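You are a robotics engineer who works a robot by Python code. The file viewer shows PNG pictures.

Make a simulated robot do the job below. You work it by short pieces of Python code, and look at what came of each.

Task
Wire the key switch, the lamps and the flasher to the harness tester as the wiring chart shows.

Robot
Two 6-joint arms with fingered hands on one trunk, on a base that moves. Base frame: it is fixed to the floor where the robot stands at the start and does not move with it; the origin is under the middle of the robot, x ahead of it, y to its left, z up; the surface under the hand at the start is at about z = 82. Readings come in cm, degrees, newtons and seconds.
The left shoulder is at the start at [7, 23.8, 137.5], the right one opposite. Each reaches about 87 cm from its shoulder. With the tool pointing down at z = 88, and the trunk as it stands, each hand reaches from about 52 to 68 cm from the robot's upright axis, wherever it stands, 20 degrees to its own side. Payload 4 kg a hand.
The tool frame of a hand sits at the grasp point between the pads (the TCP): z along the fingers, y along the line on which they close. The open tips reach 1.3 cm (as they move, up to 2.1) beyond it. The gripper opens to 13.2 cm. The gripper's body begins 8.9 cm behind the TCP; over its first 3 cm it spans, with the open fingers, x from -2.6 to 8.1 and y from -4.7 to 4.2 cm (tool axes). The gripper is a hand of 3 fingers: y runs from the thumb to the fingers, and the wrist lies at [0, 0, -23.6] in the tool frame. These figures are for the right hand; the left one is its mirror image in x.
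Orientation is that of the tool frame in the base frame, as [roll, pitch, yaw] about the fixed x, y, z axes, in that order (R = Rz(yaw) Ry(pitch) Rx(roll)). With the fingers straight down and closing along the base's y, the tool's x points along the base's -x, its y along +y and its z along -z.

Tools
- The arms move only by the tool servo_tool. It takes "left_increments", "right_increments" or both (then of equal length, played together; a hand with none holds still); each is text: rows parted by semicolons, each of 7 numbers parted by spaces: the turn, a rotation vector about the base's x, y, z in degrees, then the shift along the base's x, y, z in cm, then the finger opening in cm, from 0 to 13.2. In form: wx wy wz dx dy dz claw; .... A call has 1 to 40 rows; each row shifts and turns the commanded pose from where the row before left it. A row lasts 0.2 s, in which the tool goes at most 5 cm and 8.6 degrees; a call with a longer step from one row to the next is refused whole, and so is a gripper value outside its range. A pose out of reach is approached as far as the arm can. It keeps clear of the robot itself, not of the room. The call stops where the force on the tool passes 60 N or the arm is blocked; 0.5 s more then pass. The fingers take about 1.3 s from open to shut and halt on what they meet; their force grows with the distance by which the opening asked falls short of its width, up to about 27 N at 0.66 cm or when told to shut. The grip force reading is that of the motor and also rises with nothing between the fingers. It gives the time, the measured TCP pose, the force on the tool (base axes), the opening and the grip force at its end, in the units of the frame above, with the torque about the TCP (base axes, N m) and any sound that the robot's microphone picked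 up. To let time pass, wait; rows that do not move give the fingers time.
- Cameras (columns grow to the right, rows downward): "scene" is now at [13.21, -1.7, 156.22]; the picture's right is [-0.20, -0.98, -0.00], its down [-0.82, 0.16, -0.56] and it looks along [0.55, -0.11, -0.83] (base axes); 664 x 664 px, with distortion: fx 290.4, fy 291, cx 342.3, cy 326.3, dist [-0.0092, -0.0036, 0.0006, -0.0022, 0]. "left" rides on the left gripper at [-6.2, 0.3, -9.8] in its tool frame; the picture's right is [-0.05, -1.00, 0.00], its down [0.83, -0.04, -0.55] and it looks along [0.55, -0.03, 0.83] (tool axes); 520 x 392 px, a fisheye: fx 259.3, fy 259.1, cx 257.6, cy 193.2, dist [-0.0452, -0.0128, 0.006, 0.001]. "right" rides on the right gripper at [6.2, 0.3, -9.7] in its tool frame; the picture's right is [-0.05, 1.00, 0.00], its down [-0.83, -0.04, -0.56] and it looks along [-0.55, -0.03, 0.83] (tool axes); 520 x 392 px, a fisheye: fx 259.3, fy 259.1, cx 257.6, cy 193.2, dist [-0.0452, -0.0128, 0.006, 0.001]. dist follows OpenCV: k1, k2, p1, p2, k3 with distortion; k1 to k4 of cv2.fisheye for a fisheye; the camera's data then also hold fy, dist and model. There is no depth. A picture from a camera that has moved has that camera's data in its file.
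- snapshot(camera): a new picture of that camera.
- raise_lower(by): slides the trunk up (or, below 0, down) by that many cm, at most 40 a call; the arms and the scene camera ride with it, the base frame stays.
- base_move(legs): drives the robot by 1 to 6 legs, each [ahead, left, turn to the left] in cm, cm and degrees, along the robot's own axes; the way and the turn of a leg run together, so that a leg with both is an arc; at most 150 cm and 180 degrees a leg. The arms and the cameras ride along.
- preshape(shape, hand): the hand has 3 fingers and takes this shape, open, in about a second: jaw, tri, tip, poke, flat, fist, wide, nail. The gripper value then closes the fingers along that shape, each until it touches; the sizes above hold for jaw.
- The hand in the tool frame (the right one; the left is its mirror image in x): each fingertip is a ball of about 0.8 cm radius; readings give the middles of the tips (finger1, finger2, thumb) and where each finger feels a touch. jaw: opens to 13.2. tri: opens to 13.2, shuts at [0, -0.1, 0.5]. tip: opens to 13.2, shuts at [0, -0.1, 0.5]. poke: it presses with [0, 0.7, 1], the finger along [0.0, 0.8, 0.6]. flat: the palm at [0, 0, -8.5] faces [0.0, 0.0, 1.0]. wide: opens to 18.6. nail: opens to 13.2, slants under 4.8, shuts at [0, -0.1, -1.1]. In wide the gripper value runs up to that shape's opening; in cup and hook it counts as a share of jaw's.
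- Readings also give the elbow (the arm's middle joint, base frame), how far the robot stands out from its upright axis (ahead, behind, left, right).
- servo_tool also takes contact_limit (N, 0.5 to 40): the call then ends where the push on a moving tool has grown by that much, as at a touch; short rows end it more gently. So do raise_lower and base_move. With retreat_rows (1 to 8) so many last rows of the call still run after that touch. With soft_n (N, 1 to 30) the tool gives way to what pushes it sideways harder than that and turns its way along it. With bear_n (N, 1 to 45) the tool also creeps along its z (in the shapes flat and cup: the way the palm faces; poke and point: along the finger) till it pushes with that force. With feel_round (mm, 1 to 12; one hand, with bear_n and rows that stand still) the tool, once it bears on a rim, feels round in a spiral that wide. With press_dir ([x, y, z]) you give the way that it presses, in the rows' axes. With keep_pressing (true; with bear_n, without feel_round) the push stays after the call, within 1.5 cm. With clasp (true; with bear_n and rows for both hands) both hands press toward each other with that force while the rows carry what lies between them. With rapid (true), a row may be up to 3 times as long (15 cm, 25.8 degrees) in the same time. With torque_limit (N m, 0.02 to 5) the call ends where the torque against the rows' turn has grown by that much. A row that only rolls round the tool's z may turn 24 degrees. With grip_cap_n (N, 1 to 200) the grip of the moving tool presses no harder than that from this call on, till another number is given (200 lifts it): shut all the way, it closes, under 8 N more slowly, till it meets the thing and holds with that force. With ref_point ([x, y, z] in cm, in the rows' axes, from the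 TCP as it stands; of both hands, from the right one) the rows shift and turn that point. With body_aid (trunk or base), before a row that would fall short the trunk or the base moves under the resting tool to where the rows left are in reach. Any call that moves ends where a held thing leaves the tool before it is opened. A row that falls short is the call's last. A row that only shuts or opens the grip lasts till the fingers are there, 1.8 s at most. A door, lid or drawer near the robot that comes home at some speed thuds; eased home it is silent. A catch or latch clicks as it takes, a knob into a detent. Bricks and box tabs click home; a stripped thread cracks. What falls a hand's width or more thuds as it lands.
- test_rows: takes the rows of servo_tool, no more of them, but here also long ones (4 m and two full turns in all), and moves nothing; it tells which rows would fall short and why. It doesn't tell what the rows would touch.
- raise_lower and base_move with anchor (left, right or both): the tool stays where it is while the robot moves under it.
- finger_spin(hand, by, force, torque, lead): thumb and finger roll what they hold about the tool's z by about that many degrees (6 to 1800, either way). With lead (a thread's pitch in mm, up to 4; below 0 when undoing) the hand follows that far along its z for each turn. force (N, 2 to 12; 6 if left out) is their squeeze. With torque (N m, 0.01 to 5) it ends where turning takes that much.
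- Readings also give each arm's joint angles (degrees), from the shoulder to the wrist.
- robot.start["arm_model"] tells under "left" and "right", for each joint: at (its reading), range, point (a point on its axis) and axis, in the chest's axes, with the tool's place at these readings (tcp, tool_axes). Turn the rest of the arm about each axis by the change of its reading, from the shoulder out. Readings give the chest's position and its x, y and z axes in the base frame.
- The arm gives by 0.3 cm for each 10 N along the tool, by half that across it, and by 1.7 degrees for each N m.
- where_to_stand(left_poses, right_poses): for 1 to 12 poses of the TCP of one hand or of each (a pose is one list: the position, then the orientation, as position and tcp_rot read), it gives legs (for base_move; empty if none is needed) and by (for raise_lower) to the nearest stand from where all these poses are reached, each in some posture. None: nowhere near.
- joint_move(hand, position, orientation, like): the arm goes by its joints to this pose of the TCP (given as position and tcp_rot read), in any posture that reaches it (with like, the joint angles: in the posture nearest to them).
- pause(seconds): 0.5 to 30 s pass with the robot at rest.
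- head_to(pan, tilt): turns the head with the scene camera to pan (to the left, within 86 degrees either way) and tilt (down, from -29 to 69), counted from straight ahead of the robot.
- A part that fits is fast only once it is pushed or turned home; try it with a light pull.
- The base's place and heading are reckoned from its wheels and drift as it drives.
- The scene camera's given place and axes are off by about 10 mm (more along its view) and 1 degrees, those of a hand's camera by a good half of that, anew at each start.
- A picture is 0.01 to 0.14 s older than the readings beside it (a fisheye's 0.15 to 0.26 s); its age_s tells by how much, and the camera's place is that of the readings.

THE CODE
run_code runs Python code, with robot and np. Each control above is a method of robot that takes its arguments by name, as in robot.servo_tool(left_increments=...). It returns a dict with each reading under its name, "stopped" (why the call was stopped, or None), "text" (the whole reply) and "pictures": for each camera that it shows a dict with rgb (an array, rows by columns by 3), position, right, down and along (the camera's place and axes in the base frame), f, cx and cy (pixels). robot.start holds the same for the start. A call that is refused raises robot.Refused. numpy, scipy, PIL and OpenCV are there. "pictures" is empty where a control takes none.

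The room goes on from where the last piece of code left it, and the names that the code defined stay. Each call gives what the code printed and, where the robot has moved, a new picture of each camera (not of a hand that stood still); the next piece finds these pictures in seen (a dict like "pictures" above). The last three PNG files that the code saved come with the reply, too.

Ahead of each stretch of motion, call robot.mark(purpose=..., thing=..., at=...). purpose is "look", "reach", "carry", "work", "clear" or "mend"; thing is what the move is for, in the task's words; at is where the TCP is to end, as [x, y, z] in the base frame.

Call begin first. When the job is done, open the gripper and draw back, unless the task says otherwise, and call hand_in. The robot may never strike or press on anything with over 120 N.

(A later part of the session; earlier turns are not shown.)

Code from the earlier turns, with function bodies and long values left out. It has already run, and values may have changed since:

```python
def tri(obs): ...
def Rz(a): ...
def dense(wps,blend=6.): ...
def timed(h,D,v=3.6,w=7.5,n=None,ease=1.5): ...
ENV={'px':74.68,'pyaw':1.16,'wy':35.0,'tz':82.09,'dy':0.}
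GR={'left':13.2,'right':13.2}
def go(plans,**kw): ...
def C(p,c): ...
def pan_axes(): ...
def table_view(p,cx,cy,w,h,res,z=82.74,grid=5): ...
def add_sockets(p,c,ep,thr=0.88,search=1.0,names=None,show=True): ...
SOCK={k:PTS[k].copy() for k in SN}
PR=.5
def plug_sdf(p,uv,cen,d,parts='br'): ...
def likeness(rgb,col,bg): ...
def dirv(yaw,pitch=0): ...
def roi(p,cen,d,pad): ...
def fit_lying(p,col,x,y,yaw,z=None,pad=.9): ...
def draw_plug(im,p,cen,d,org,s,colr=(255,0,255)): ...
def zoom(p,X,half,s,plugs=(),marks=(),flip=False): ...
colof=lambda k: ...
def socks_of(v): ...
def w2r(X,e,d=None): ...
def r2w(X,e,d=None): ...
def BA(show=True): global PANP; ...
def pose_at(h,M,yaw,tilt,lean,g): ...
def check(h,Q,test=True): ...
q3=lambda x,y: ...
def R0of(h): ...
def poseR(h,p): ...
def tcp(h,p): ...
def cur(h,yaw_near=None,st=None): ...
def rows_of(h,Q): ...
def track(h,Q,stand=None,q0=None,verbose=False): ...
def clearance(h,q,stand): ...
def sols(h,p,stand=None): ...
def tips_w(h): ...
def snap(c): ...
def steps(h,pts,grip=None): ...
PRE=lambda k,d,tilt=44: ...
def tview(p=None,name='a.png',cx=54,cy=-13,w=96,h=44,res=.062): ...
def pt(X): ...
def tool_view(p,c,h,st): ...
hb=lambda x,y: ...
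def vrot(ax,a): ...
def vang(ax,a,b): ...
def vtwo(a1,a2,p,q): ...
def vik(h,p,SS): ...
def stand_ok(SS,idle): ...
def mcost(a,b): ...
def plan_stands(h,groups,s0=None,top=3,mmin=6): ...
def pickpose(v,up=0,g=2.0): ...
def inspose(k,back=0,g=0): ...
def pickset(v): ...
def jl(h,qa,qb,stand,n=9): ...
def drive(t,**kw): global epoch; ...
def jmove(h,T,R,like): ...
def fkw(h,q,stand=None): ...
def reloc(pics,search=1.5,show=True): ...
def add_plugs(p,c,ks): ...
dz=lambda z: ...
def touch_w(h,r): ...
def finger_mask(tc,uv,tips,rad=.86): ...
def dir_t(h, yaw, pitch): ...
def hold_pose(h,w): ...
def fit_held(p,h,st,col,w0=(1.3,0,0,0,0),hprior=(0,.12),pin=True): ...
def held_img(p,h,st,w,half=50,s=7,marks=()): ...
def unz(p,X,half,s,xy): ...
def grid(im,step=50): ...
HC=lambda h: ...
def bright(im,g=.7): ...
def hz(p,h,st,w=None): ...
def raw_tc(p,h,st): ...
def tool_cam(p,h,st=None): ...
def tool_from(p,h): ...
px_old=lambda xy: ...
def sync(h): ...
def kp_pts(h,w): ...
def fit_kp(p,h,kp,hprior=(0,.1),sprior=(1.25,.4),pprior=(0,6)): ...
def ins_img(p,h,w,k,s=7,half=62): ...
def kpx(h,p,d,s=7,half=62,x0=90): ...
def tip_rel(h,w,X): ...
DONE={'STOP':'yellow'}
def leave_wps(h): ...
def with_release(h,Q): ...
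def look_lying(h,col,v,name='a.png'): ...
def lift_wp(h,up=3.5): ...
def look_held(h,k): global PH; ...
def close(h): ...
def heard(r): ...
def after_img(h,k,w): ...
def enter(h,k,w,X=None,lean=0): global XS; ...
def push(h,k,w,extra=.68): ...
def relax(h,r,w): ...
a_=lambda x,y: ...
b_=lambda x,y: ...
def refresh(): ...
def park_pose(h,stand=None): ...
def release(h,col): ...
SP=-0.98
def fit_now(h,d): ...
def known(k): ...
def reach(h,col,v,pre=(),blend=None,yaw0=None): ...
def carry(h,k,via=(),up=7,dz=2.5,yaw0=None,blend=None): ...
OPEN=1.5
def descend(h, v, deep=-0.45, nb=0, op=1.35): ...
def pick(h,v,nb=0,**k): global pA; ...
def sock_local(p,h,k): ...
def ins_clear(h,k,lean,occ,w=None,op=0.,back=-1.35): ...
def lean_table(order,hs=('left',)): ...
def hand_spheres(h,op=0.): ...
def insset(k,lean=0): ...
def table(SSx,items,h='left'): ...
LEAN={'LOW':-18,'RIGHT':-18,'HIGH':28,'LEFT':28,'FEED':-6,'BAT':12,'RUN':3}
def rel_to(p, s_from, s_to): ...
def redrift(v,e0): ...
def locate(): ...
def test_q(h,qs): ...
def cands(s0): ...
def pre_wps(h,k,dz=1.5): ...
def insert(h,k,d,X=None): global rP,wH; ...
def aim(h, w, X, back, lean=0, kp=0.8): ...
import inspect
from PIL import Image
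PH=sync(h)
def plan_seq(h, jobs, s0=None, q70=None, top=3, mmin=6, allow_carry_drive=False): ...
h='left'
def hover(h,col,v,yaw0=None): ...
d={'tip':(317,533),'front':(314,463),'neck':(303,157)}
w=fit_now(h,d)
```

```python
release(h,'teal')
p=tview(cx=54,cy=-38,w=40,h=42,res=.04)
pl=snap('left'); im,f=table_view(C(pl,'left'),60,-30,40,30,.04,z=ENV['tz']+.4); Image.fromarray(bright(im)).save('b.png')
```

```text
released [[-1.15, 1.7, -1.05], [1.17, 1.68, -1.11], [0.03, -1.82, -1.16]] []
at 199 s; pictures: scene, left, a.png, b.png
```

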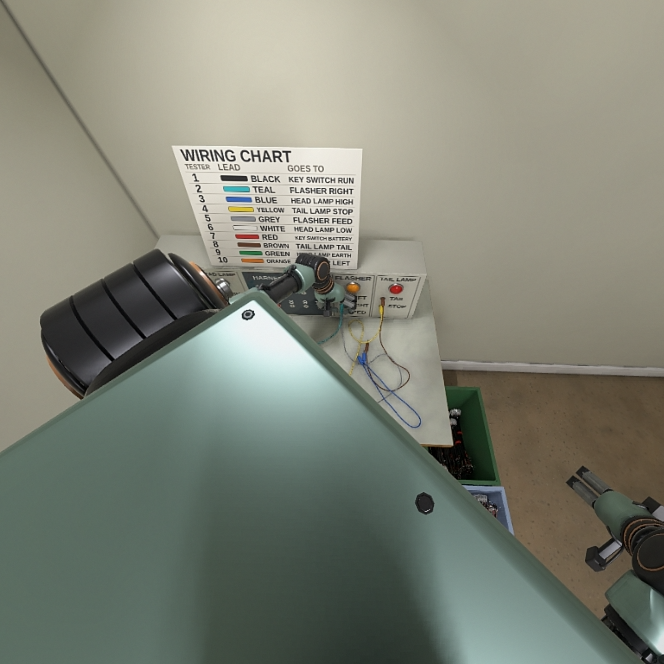

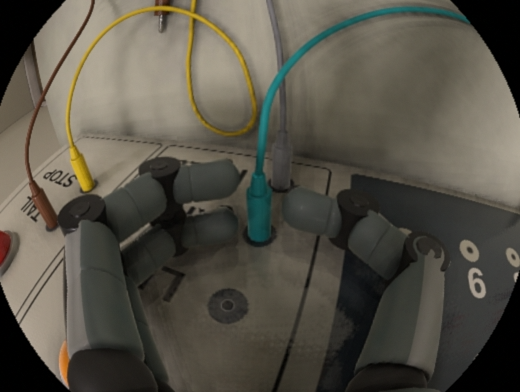

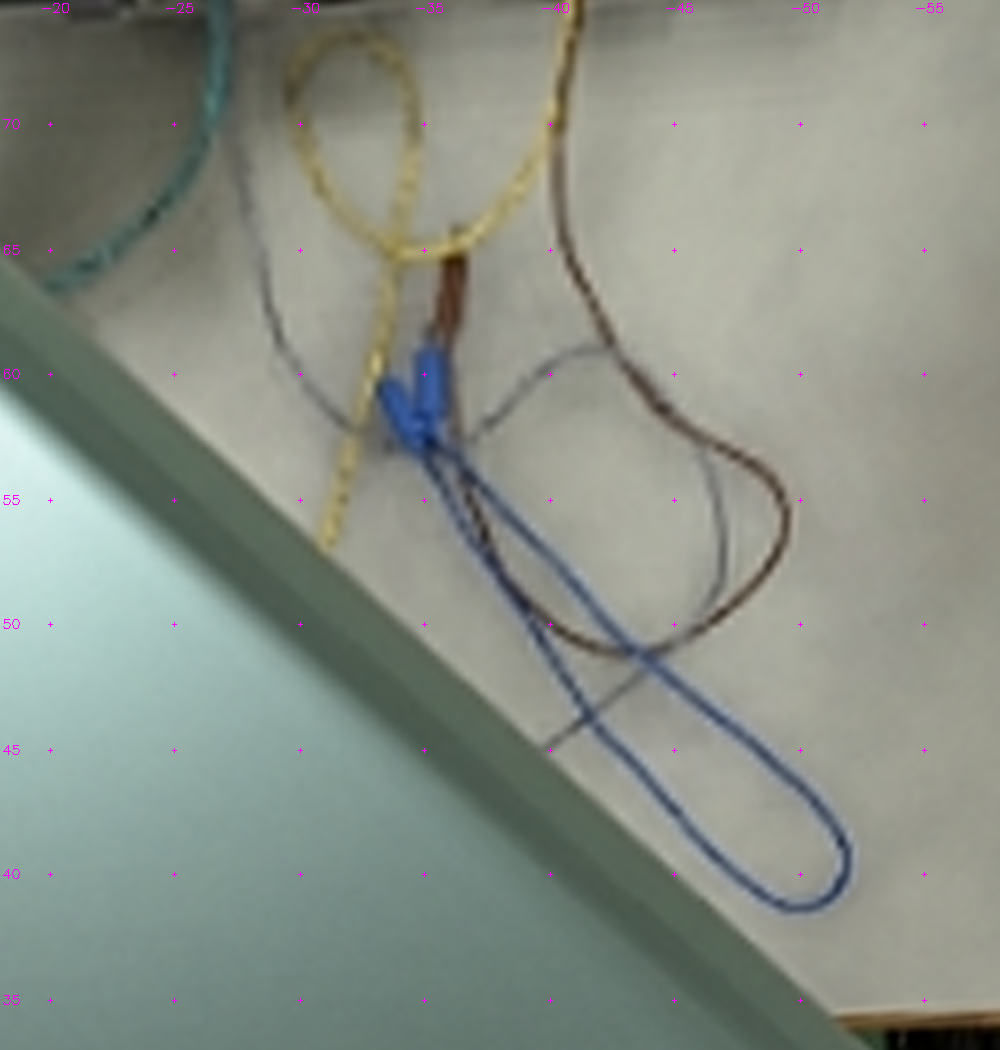

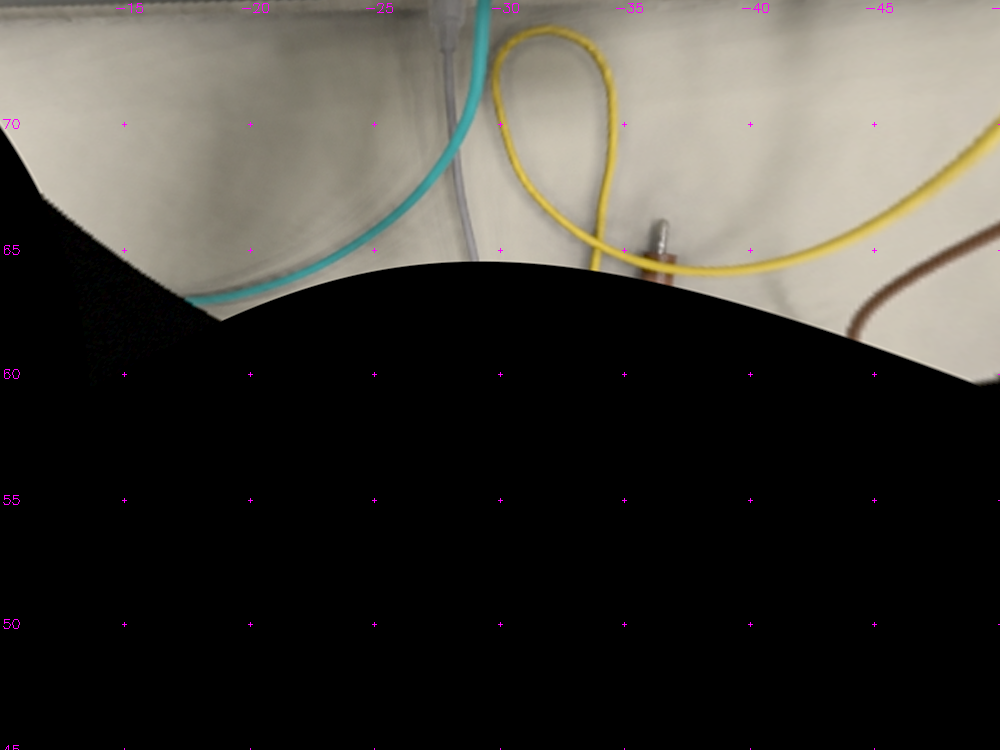

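```python
s=np.r_[cur(h,0),GR[h]]
g=np.array([61.0,-35,91.5,5,9.5,0,OPEN])
robot.mark(purpose='reach',thing='blue lead',at=tcp(h,pickpose([58.3,-34.2,30])).tolist())
Q=timed(h,dense([s]+leave_wps(h)+[g],[1.5,4]),v=3.2)
assert check(h,Q)
r=go({h:Q}); p=sync(h); pcl=p
im,f=table_view(C(p,'left'),60,-36,22,18,.02,z=ENV['tz']+.5); Image.fromarray(bright(im)).save('a.png')
```

```text
left {'margin': 21.5, 'clear': (-0.1, 'hand/panel'), 'jump': 13, 'q': [0, 10, 0, 92, 3, -86, -42], 'n': 7}
t 200.5 stopped None stand [  6.27 -29.13 -42.55 147.66]
  left [ 60.68 -34.89  91.49   5.1    9.7    0.  ] F [0.1, 0.1, 0.5] T [0.03, -0.01, -0.04] gap 1.6 gf 0.0 q [-1.0, 10.7, 0.0, 93.6, 3.4, -86.0, -41.7]
at 201 s; pictures: scene, left, a.png
```

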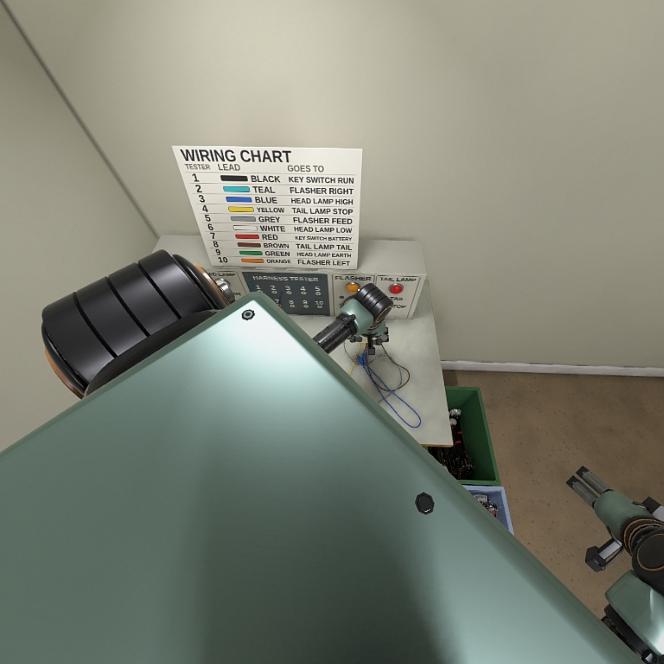

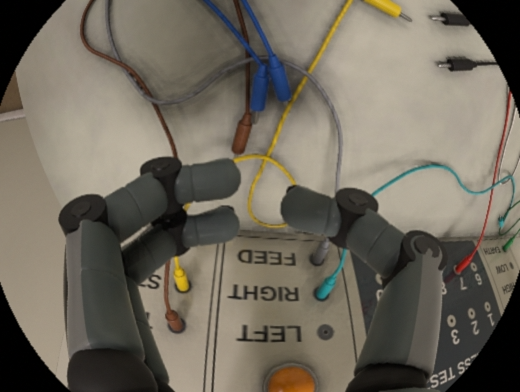

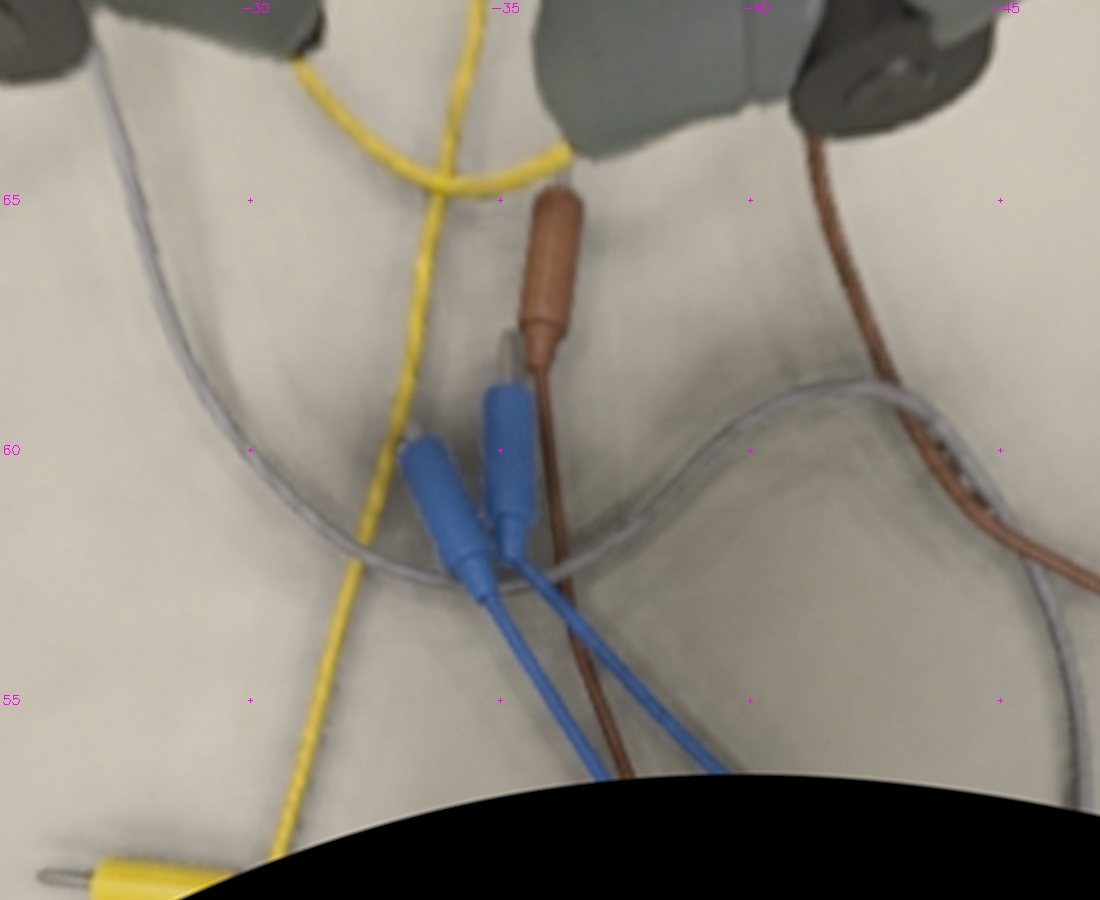

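```python
pc=C(pcl,h)
vb,q=fit_lying(pc,'brown',63.8,-36.0,-5); print(vb,q)
cen=np.r_[61.5,-35.3,82.5]
Image.fromarray(bright(zoom(pc,cen,60,8,[(np.r_[vb[:2],ENV['tz']+PR],dirv(vb[2]))]))).save('a.png')
occ=list(DONE)
for k,oc in(('8',occ),('6',occ+['8']),('9',occ+['8','6']),('10',occ+['8','6','9'])):
    print(k,[(l,round(min(ins_clear(h,k,l,oc)[0][0],ins_clear(h,k,l,oc,op=.7)[0][0]),2),ins_clear(h,k,l,oc,op=.7)[0][1]) for l in(-15,-8,0,8,15)])
plan_seq('left',[(np.array([58.3,-34.2,30]),'HIGH',28)],top=2)
plan_seq('left',[(vb,'8',10)],top=1)
```

```text
[ 63.71 -36.03  -6.44] 0.879934316622628
8 [(-15, -1.0, '7'), (-8, -0.54, '7'), (0, -0.09, '7'), (8, 0.44, '7'), (15, 0.91, '7')]
6 [(-15, 1.08, '7'), (-8, 0.66, '7'), (0, 0.14, '7'), (8, -0.34, '7'), (15, -0.78, '7')]
9 [(-15, -1.0, '8'), (-8, -0.54, '8'), (0, -0.09, '8'), (8, 0.44, '8'), (15, 0.91, '8')]
10 [(-15, -1.0, '9'), (-8, -0.54, '9'), (0, -0.09, '9'), (8, 0.44, '9'), (15, -0.14, 'RIGHT')]
left cost 4.2
    HIGH [4.0, -25.6, -40.0, 147.7] m16 q7 -17->-57
left cost 4.3
    HIGH [2.0, -29.6, -40.0, 147.7] m20 q7 -19->-65
left cost 0.3
    8 [6.3, -29.1, -42.5, 147.7] m30 q7 -55->-53
at 201 s; pictures: a.png
```

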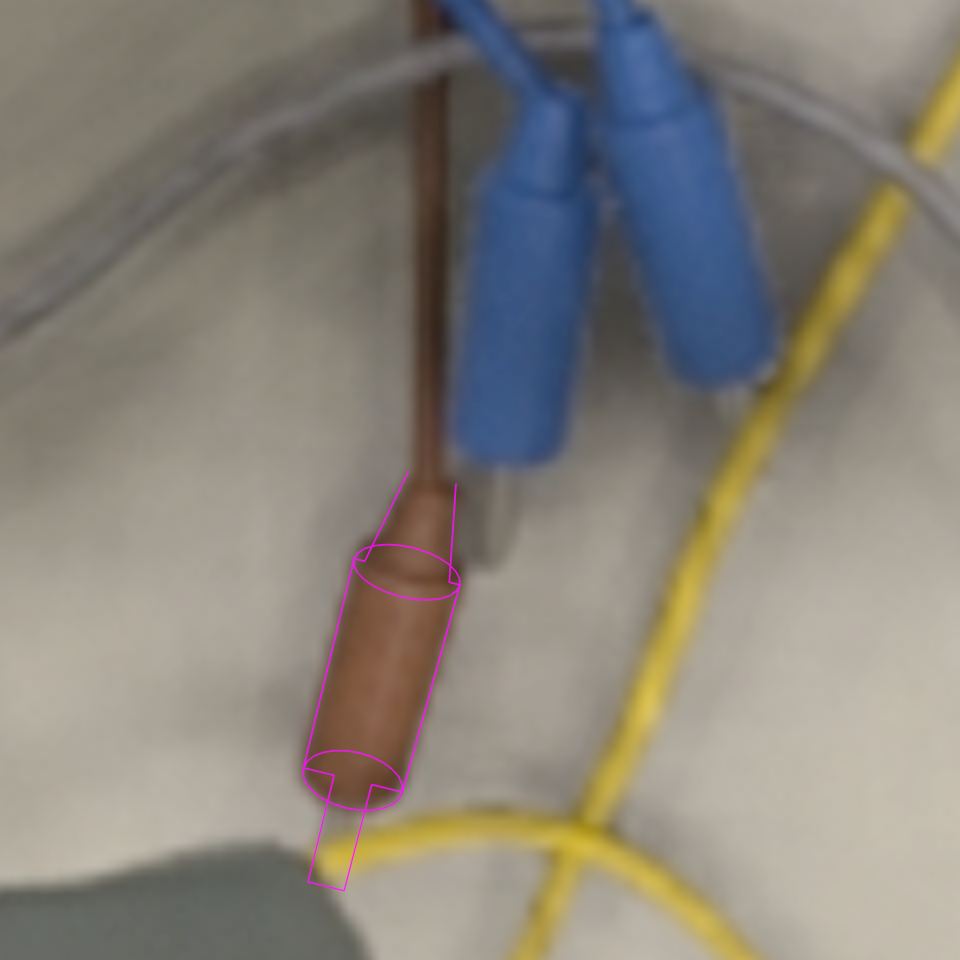

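```python
robot.mark(purpose='reach',thing='brown lead',at=tcp(h,pickpose(vb)).tolist())
al=lambda v_,s_,up,g=1.35,lat=0:pickpose(v_,up,g)+np.r_[(s_-SP)*dirv(v_[2])+lat*dirv(v_[2]+90),0,0,0,0]
s=np.r_[cur(h,0),GR[h]]
Q=timed(h,dense([s,al(vb,-2.3,4.5,OPEN),al(vb,-2.2,2.7,OPEN)],[1.5]),v=2.5); assert check(h,Q)
go({h:Q}); v=look_lying(h,'brown',vb); p=snap(h)
Image.fromarray(bright(p['rgb'][40:300,100:420])).resize((1120,910),Image.LANCZOS).save('b.png')
```

```text
left {'margin': 20.0, 'clear': (5.7, 'fin/table'), 'jump': 5, 'q': [2, 9, 0, 78, 4, -73, -55], 'n': 5}
t 202.4 stopped None stand [  6.21 -29.09 -42.55 147.6 ]
  left [ 61.25 -35.65  85.13  -6.15   9.2    0.3 ] F [-0.5, 0.6, 0.4] T [-0.04, -0.02, 0.01] gap 1.6 gf 0.1 q [2.0, 9.1, 0.0, 78.5, 3.5, -73.1, -54.2]
plug [ 63.83 -36.06  -5.51] q 0.93 moved [ 0.12 -0.04  0.92]
at 202 s; pictures: scene, left, a.png, b.png
```

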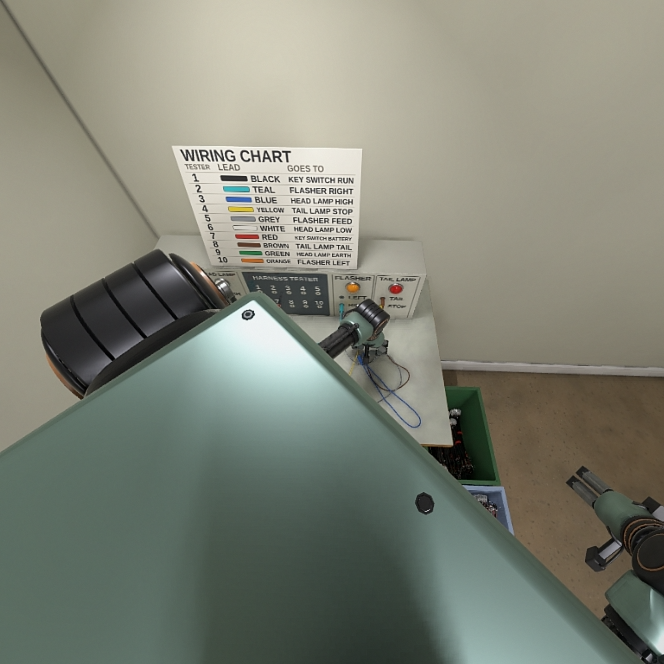

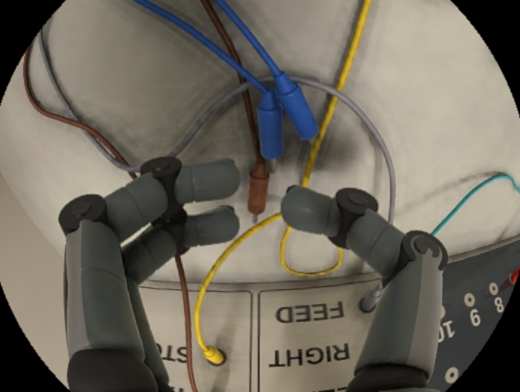

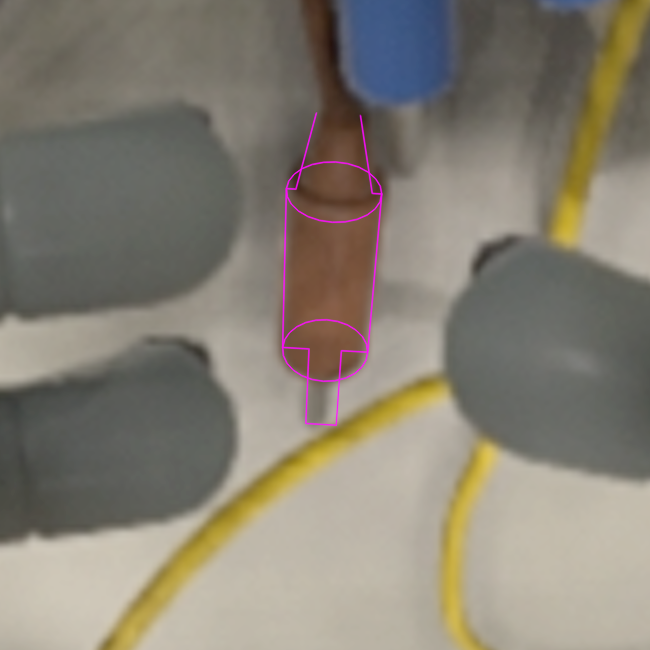

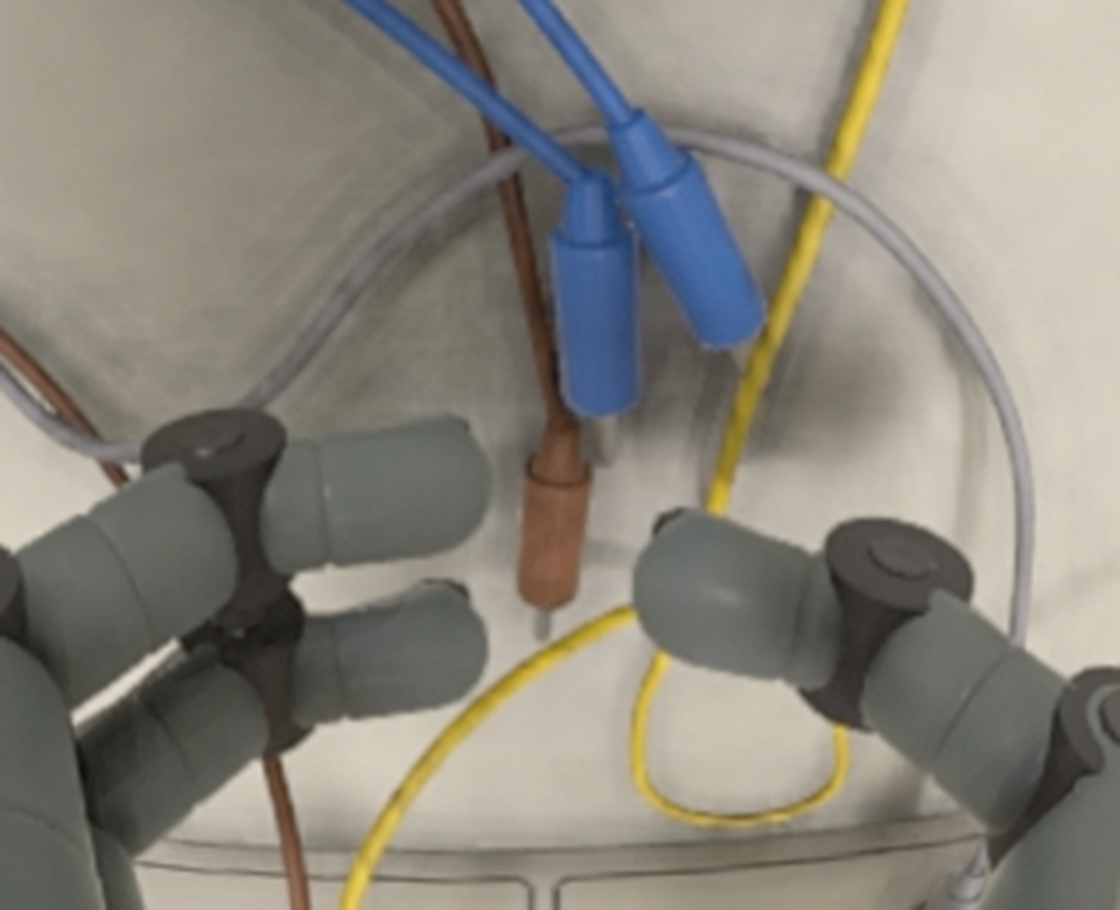

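```python
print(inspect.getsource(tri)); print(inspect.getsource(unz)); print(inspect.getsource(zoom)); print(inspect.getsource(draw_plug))
p2=p; cen=np.r_[59.5,-34.8,82.7]
Image.fromarray(np.hstack([bright(zoom(C(pcl,h),cen,42,7)),bright(zoom(C(p2,h),cen,58.8,5))[:588,:588]])).save('a.png')
```

```text
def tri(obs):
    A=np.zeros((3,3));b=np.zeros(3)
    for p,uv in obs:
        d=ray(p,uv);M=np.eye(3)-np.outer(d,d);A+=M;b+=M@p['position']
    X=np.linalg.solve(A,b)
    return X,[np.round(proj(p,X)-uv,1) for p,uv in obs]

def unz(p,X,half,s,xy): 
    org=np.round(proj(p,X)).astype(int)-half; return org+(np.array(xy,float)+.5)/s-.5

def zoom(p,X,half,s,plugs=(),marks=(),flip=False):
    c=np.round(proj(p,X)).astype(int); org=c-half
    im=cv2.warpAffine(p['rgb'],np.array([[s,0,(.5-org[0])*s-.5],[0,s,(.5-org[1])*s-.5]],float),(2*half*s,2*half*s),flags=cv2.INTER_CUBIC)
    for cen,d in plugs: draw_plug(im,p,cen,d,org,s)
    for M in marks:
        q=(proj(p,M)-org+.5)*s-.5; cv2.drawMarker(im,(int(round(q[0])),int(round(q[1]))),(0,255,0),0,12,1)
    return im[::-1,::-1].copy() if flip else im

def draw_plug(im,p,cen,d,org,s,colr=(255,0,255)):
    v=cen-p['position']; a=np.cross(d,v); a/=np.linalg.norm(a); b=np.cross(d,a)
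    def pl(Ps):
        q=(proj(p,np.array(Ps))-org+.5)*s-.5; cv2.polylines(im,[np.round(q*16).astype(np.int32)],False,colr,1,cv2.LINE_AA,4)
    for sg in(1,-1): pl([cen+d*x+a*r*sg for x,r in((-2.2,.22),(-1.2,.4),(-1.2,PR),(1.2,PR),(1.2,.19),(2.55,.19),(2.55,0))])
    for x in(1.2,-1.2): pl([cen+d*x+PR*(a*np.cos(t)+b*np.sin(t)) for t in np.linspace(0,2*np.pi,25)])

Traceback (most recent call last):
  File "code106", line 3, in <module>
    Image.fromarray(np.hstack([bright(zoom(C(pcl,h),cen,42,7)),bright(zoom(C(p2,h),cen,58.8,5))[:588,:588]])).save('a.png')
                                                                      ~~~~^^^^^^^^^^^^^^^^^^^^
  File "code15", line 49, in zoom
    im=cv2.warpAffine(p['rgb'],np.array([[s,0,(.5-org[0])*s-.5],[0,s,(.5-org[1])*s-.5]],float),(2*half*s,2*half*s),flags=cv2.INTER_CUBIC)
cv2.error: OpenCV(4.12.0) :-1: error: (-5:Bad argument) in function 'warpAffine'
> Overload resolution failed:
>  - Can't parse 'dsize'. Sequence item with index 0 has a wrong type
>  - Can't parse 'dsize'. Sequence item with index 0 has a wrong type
at 202 s; pictures: none, as the robot has not moved
```

```python
Image.fromarray(np.hstack([bright(zoom(C(pcl,h),cen,40,9)),bright(zoom(C(p2,h),cen,60,6))])).save('a.png')
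```

```text
at 202 s; pictures: a.png
```

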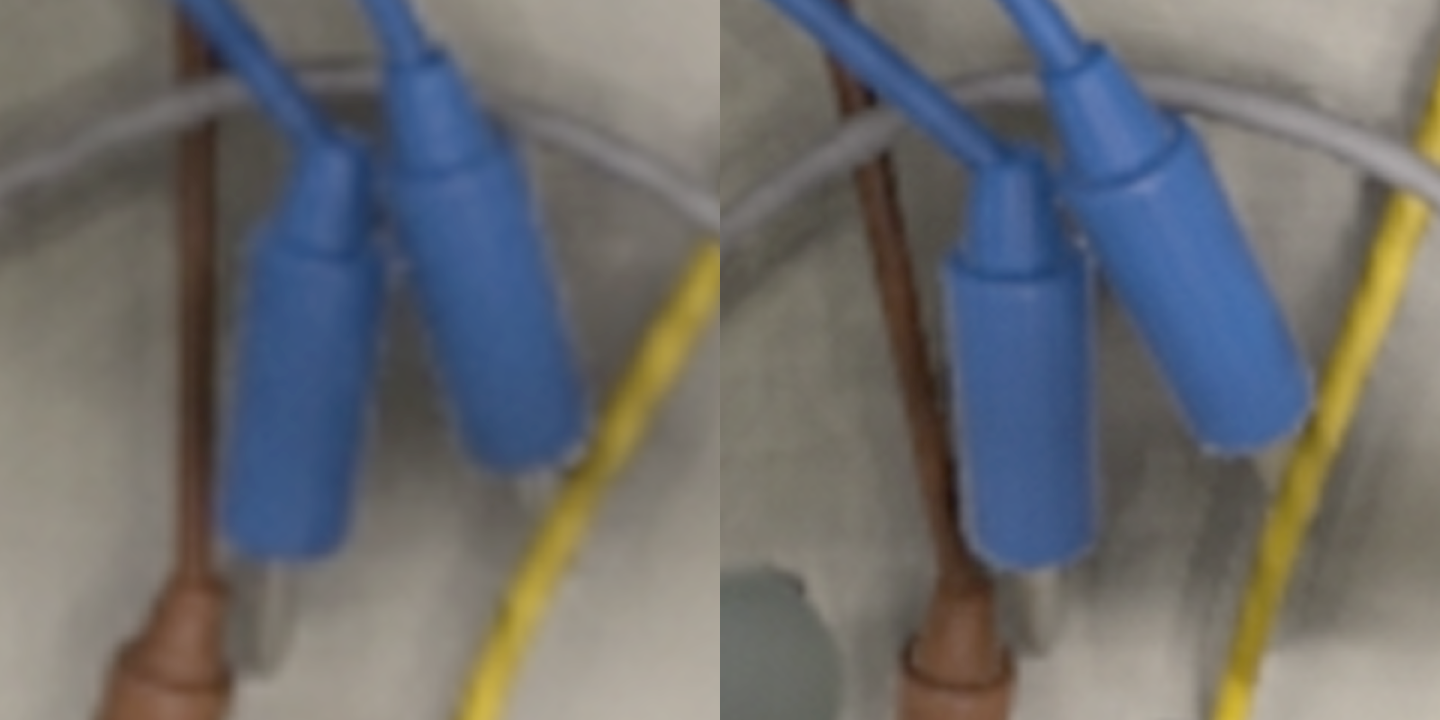

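```python
c1,c2=C(pcl,h),C(p2,h)
for n,a,b in (('A tail',(335,150),(1012-720,165)),('A tip',(258,665),(1033-720,647)),('B tail',(415,60),(1072-720,62)),('grey x brown',(197,100),(868-720,127)),('brown tail',(200,580),(968-720,585))):
    print(n,*tri([(c1,unz(c1,cen,40,9,a)),(c2,unz(c2,cen,60,6,b))]))
```

```text
A tail [ 57.53 -35.29  83.68] [array([-0.1, -0.1]), array([0.2, 0. ])]
A tip [ 62.12 -35.23  82.81] [array([-0.2, -0.1]), array([0.4, 0. ])]
B tail [ 56.65 -34.92  84.31] [array([-0.4, -0.1]), array([0.6, 0.1])]
grey x brown [ 57.52 -36.26  82.78] [array([0.1, 0.1]), array([-0.2, -0.1])]
brown tail [ 61.38 -35.76  82.91] [array([0., 0.]), array([-0., -0.])]
at 202 s; pictures: none, as the robot has not moved
```

```python
Q=steps(h,[al(v,*a) for a in((-2.1,2.0),(-1.8,1.5),(-1.3,1.25),(-.9,1.0),(-.9,.5),(-.9,0),(-.9,-.27),(-.9,-.42),(-.9,-.42))])
r=go({h:Q}); p=sync(h); print(cur(h,v[2])-al(v,-.9,0)[:6],tips_w(h)[:,2],touch_w(h,r))
Image.fromarray(bright(p['rgb'][40:300,100:420])).resize((1120,910),Image.LANCZOS).save('a.png')
```

```text
t 204.3 stopped None stand [  6.24 -29.   -42.55 147.6 ]
  left [ 62.67 -36.03  82.29  -5.65   9.3   -0.3 ] F [-0.3, -0.2, 4.1] T [-0.02, 0.08, 0.0] gap 1.35 gf 0.1 q [6.0, 9.1, 0.0, 68.3, 4.1, -66.5, -54.8]
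[-0.08 -0.13 -0.15 -0.13 -0.14 -0.23] [82.88 83.16 83.1 ] [[61.01, -36.82, 81.97], None, None]
at 204 s; pictures: scene, left, a.png
```

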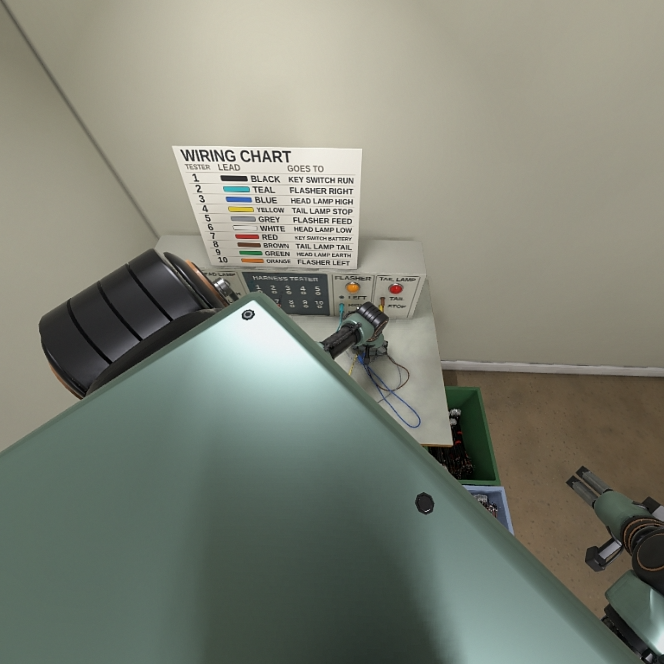

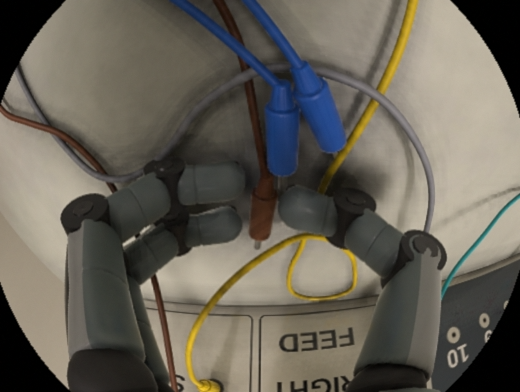

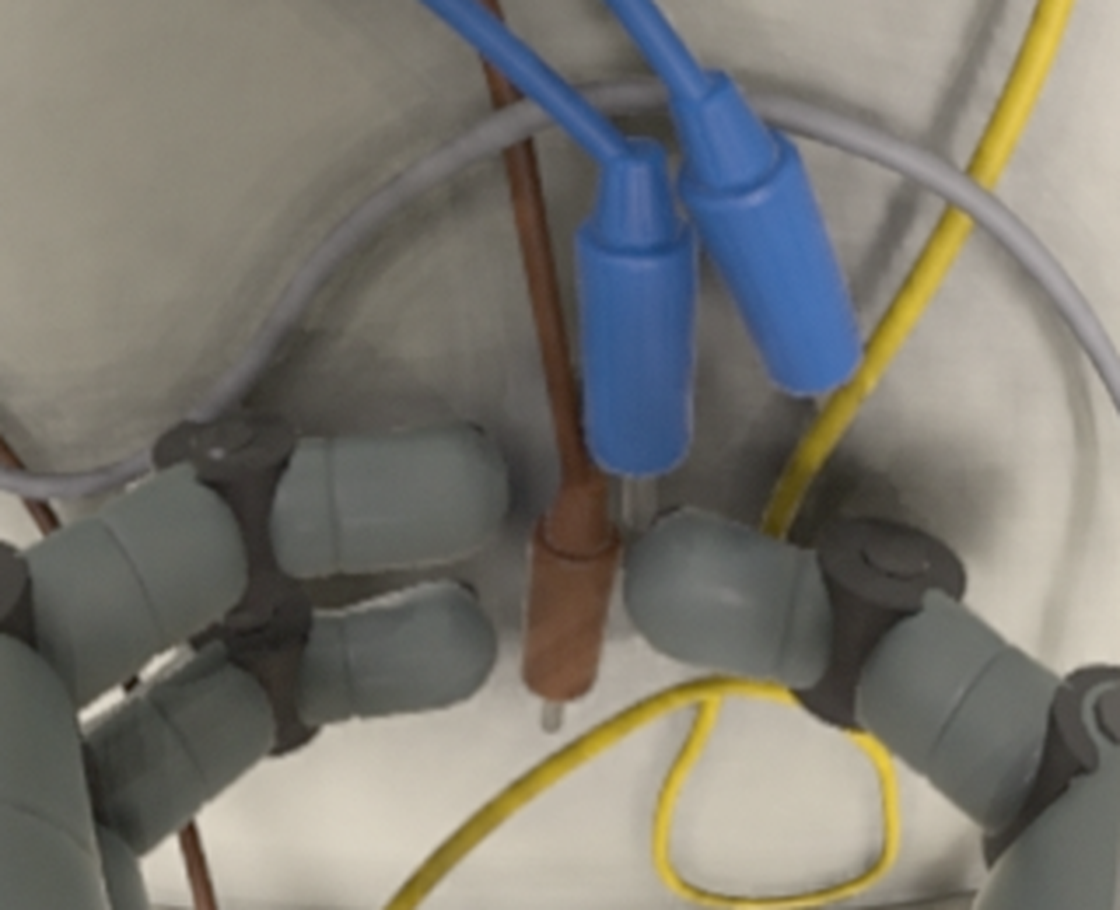

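```python
print(close(h)); p=snap(h)
Image.fromarray(bright(p['rgb'][120:270,170:370])).resize((1200,900),Image.LANCZOS).save('a.png')
```

```text
closed [[-1.13, 1.02, -1.19], [1.16, 0.98, -1.07], [-0.1, -1.22, -1.19]] F [-0.4, -1.5, 4.9] gf 4.9 [[61.13, -36.82, 82.15], [63.51, -36.81, 82.64], [62.7, -35.71, 82.6]]
True
at 209 s; pictures: scene, left, a.png
```

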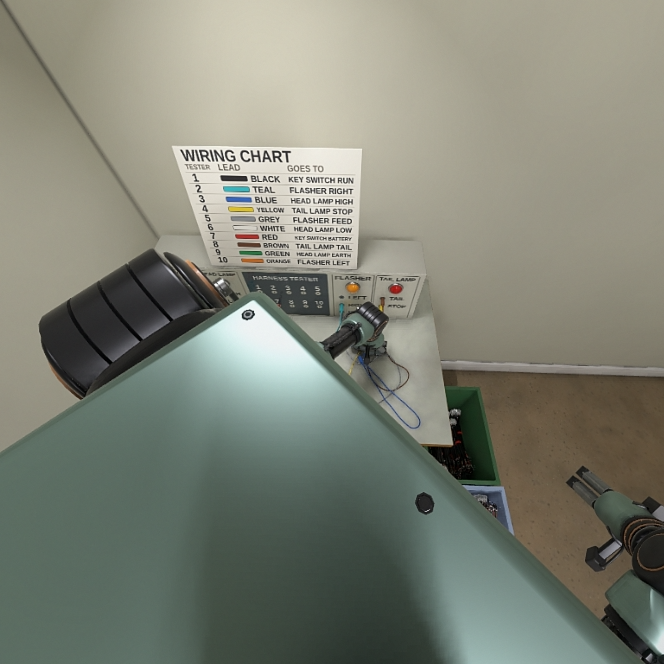

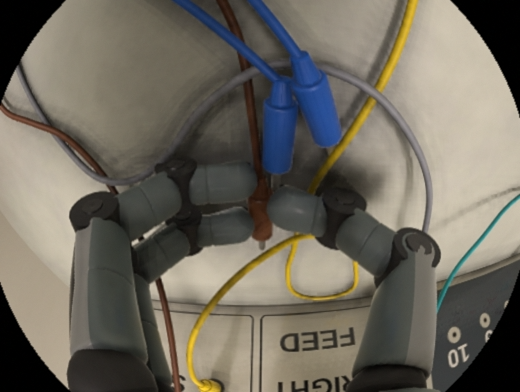

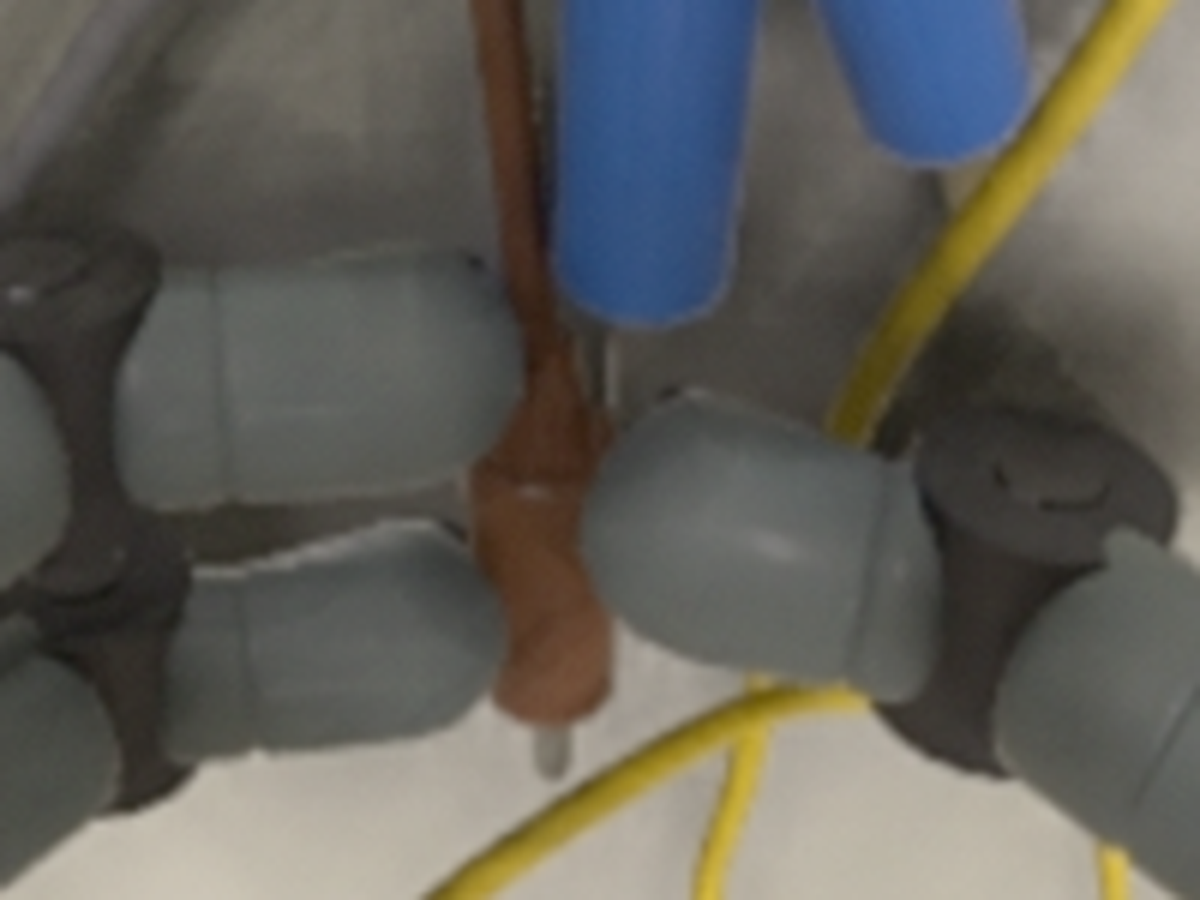

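```python
robot.mark(purpose='carry',thing='brown lead',at=tcp(h,inspose('8')).tolist())
c=np.r_[cur(h,0),0]
r=go({h:steps(h,[c+[x,0,z,0,0,0,0] for x,z in((0,.3),(0,.8),(-.1,1.3),(-.3,1.6))])}); p=sync(h)
print(r['left_fingertips'],r['left_force'],touch_w(h,r),tips_w(h),cur(h,0))
Image.fromarray(bright(p['rgb'][90:270,150:390])).resize((1200,900),Image.LANCZOS).save('a.png')
```

```text
t 209.9 stopped None stand [  6.28 -29.05 -42.55 147.7 ]
  left [ 62.38 -35.89  83.59  -5.82   9.3   -0.1 ] F [1.0, -0.2, 0.5] T [0.0, -0.04, -0.02] gap 0.31 gf 5.7 q [4.4, 9.3, 0.0, 72.7, 4.1, -69.4, -54.4]
[[-1.19, 1.03, -1.11], [1.14, 1.12, -1.01], [0.04, -1.07, -1.05]] [1.0, -0.2, 0.5] [[61.15, -36.29, 83.84], [63.26, -36.36, 83.9], [62.49, -35.48, 83.97]] [[ 61.16 -36.82  83.98]
 [ 63.45 -37.14  84.27]
 [ 62.58 -34.85  84.12]] [ 62.54 -35.89  83.52  -5.67   9.41  -0.22]
at 210 s; pictures: scene, left, a.png
```

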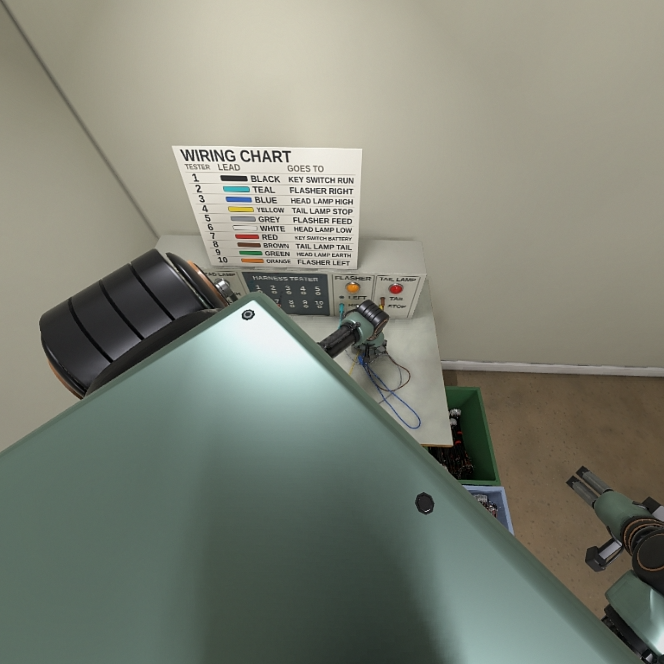

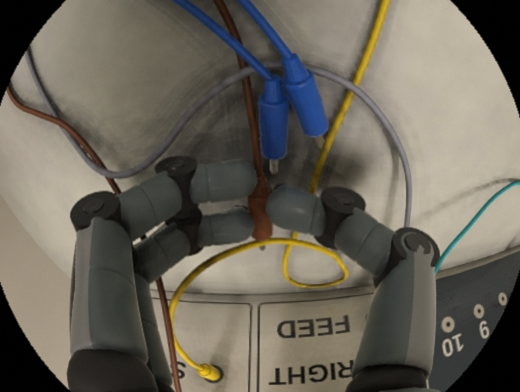

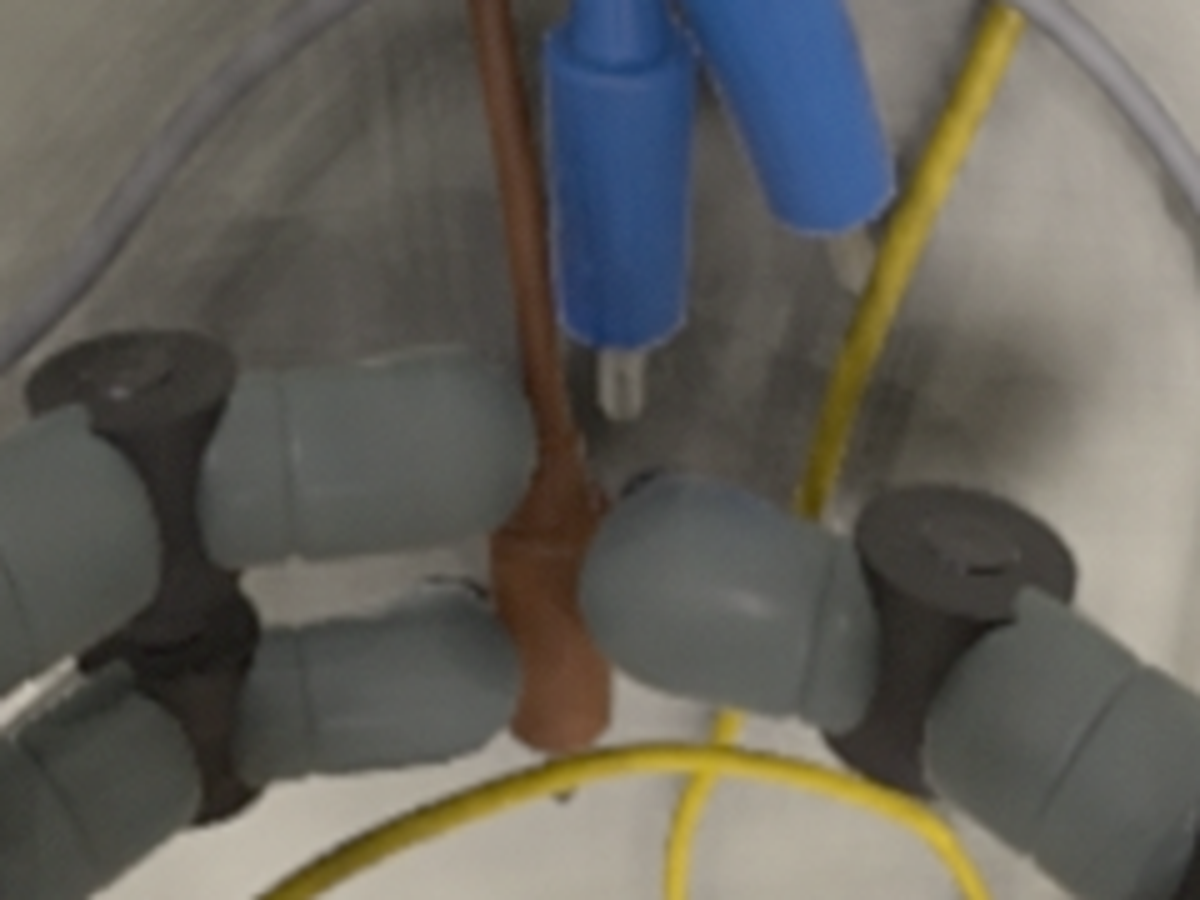

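```python
LEAN['8']=10
s=np.r_[cur(h,0),0]
wps=[s+[-2.6,-.3,1.6,0,0,0,0],s+[-2.8,.5,7,0,0,0,0],[62,-21,92,-2,9.5,4,0]]+pre_wps(h,'8',2)
Q=timed(h,dense([s]+wps,[1.2,4,6,4]),v=2.8); assert check(h,Q)
r=go({h:Q},grip_cap_n=16); print(r[h+'_fingertips'],r.get(h+'_touch'),heard(r)); look_held(h,'8');
```

```text
left {'margin': 18.6, 'clear': (3.8, 'palm-/panel'), 'jump': 8, 'q': [-12, 41, 0, 79, 29, -69, -53], 'n': 15}
t 215.0 stopped None stand [  6.29 -29.17 -42.55 147.61]
  left [ 68.44 -10.64  87.72  -1.91   8.53   9.99] F [0.3, 0.1, 0.2] T [0.02, 0.0, 0.01] gap 0.22 gf 11.2 q [-12.7, 41.2, 0.0, 79.7, 29.3, -68.4, -52.3]
[[-1.17, 0.9, -1.16], [1.14, 1.12, -1.01], [0.03, -1.12, -1.22]] [[-0.97, 0.37, -0.85], [0.97, 0.4, -0.57], [0.21, -0.47, -0.64]] []
at 215 s; pictures: scene, left, a.png
```

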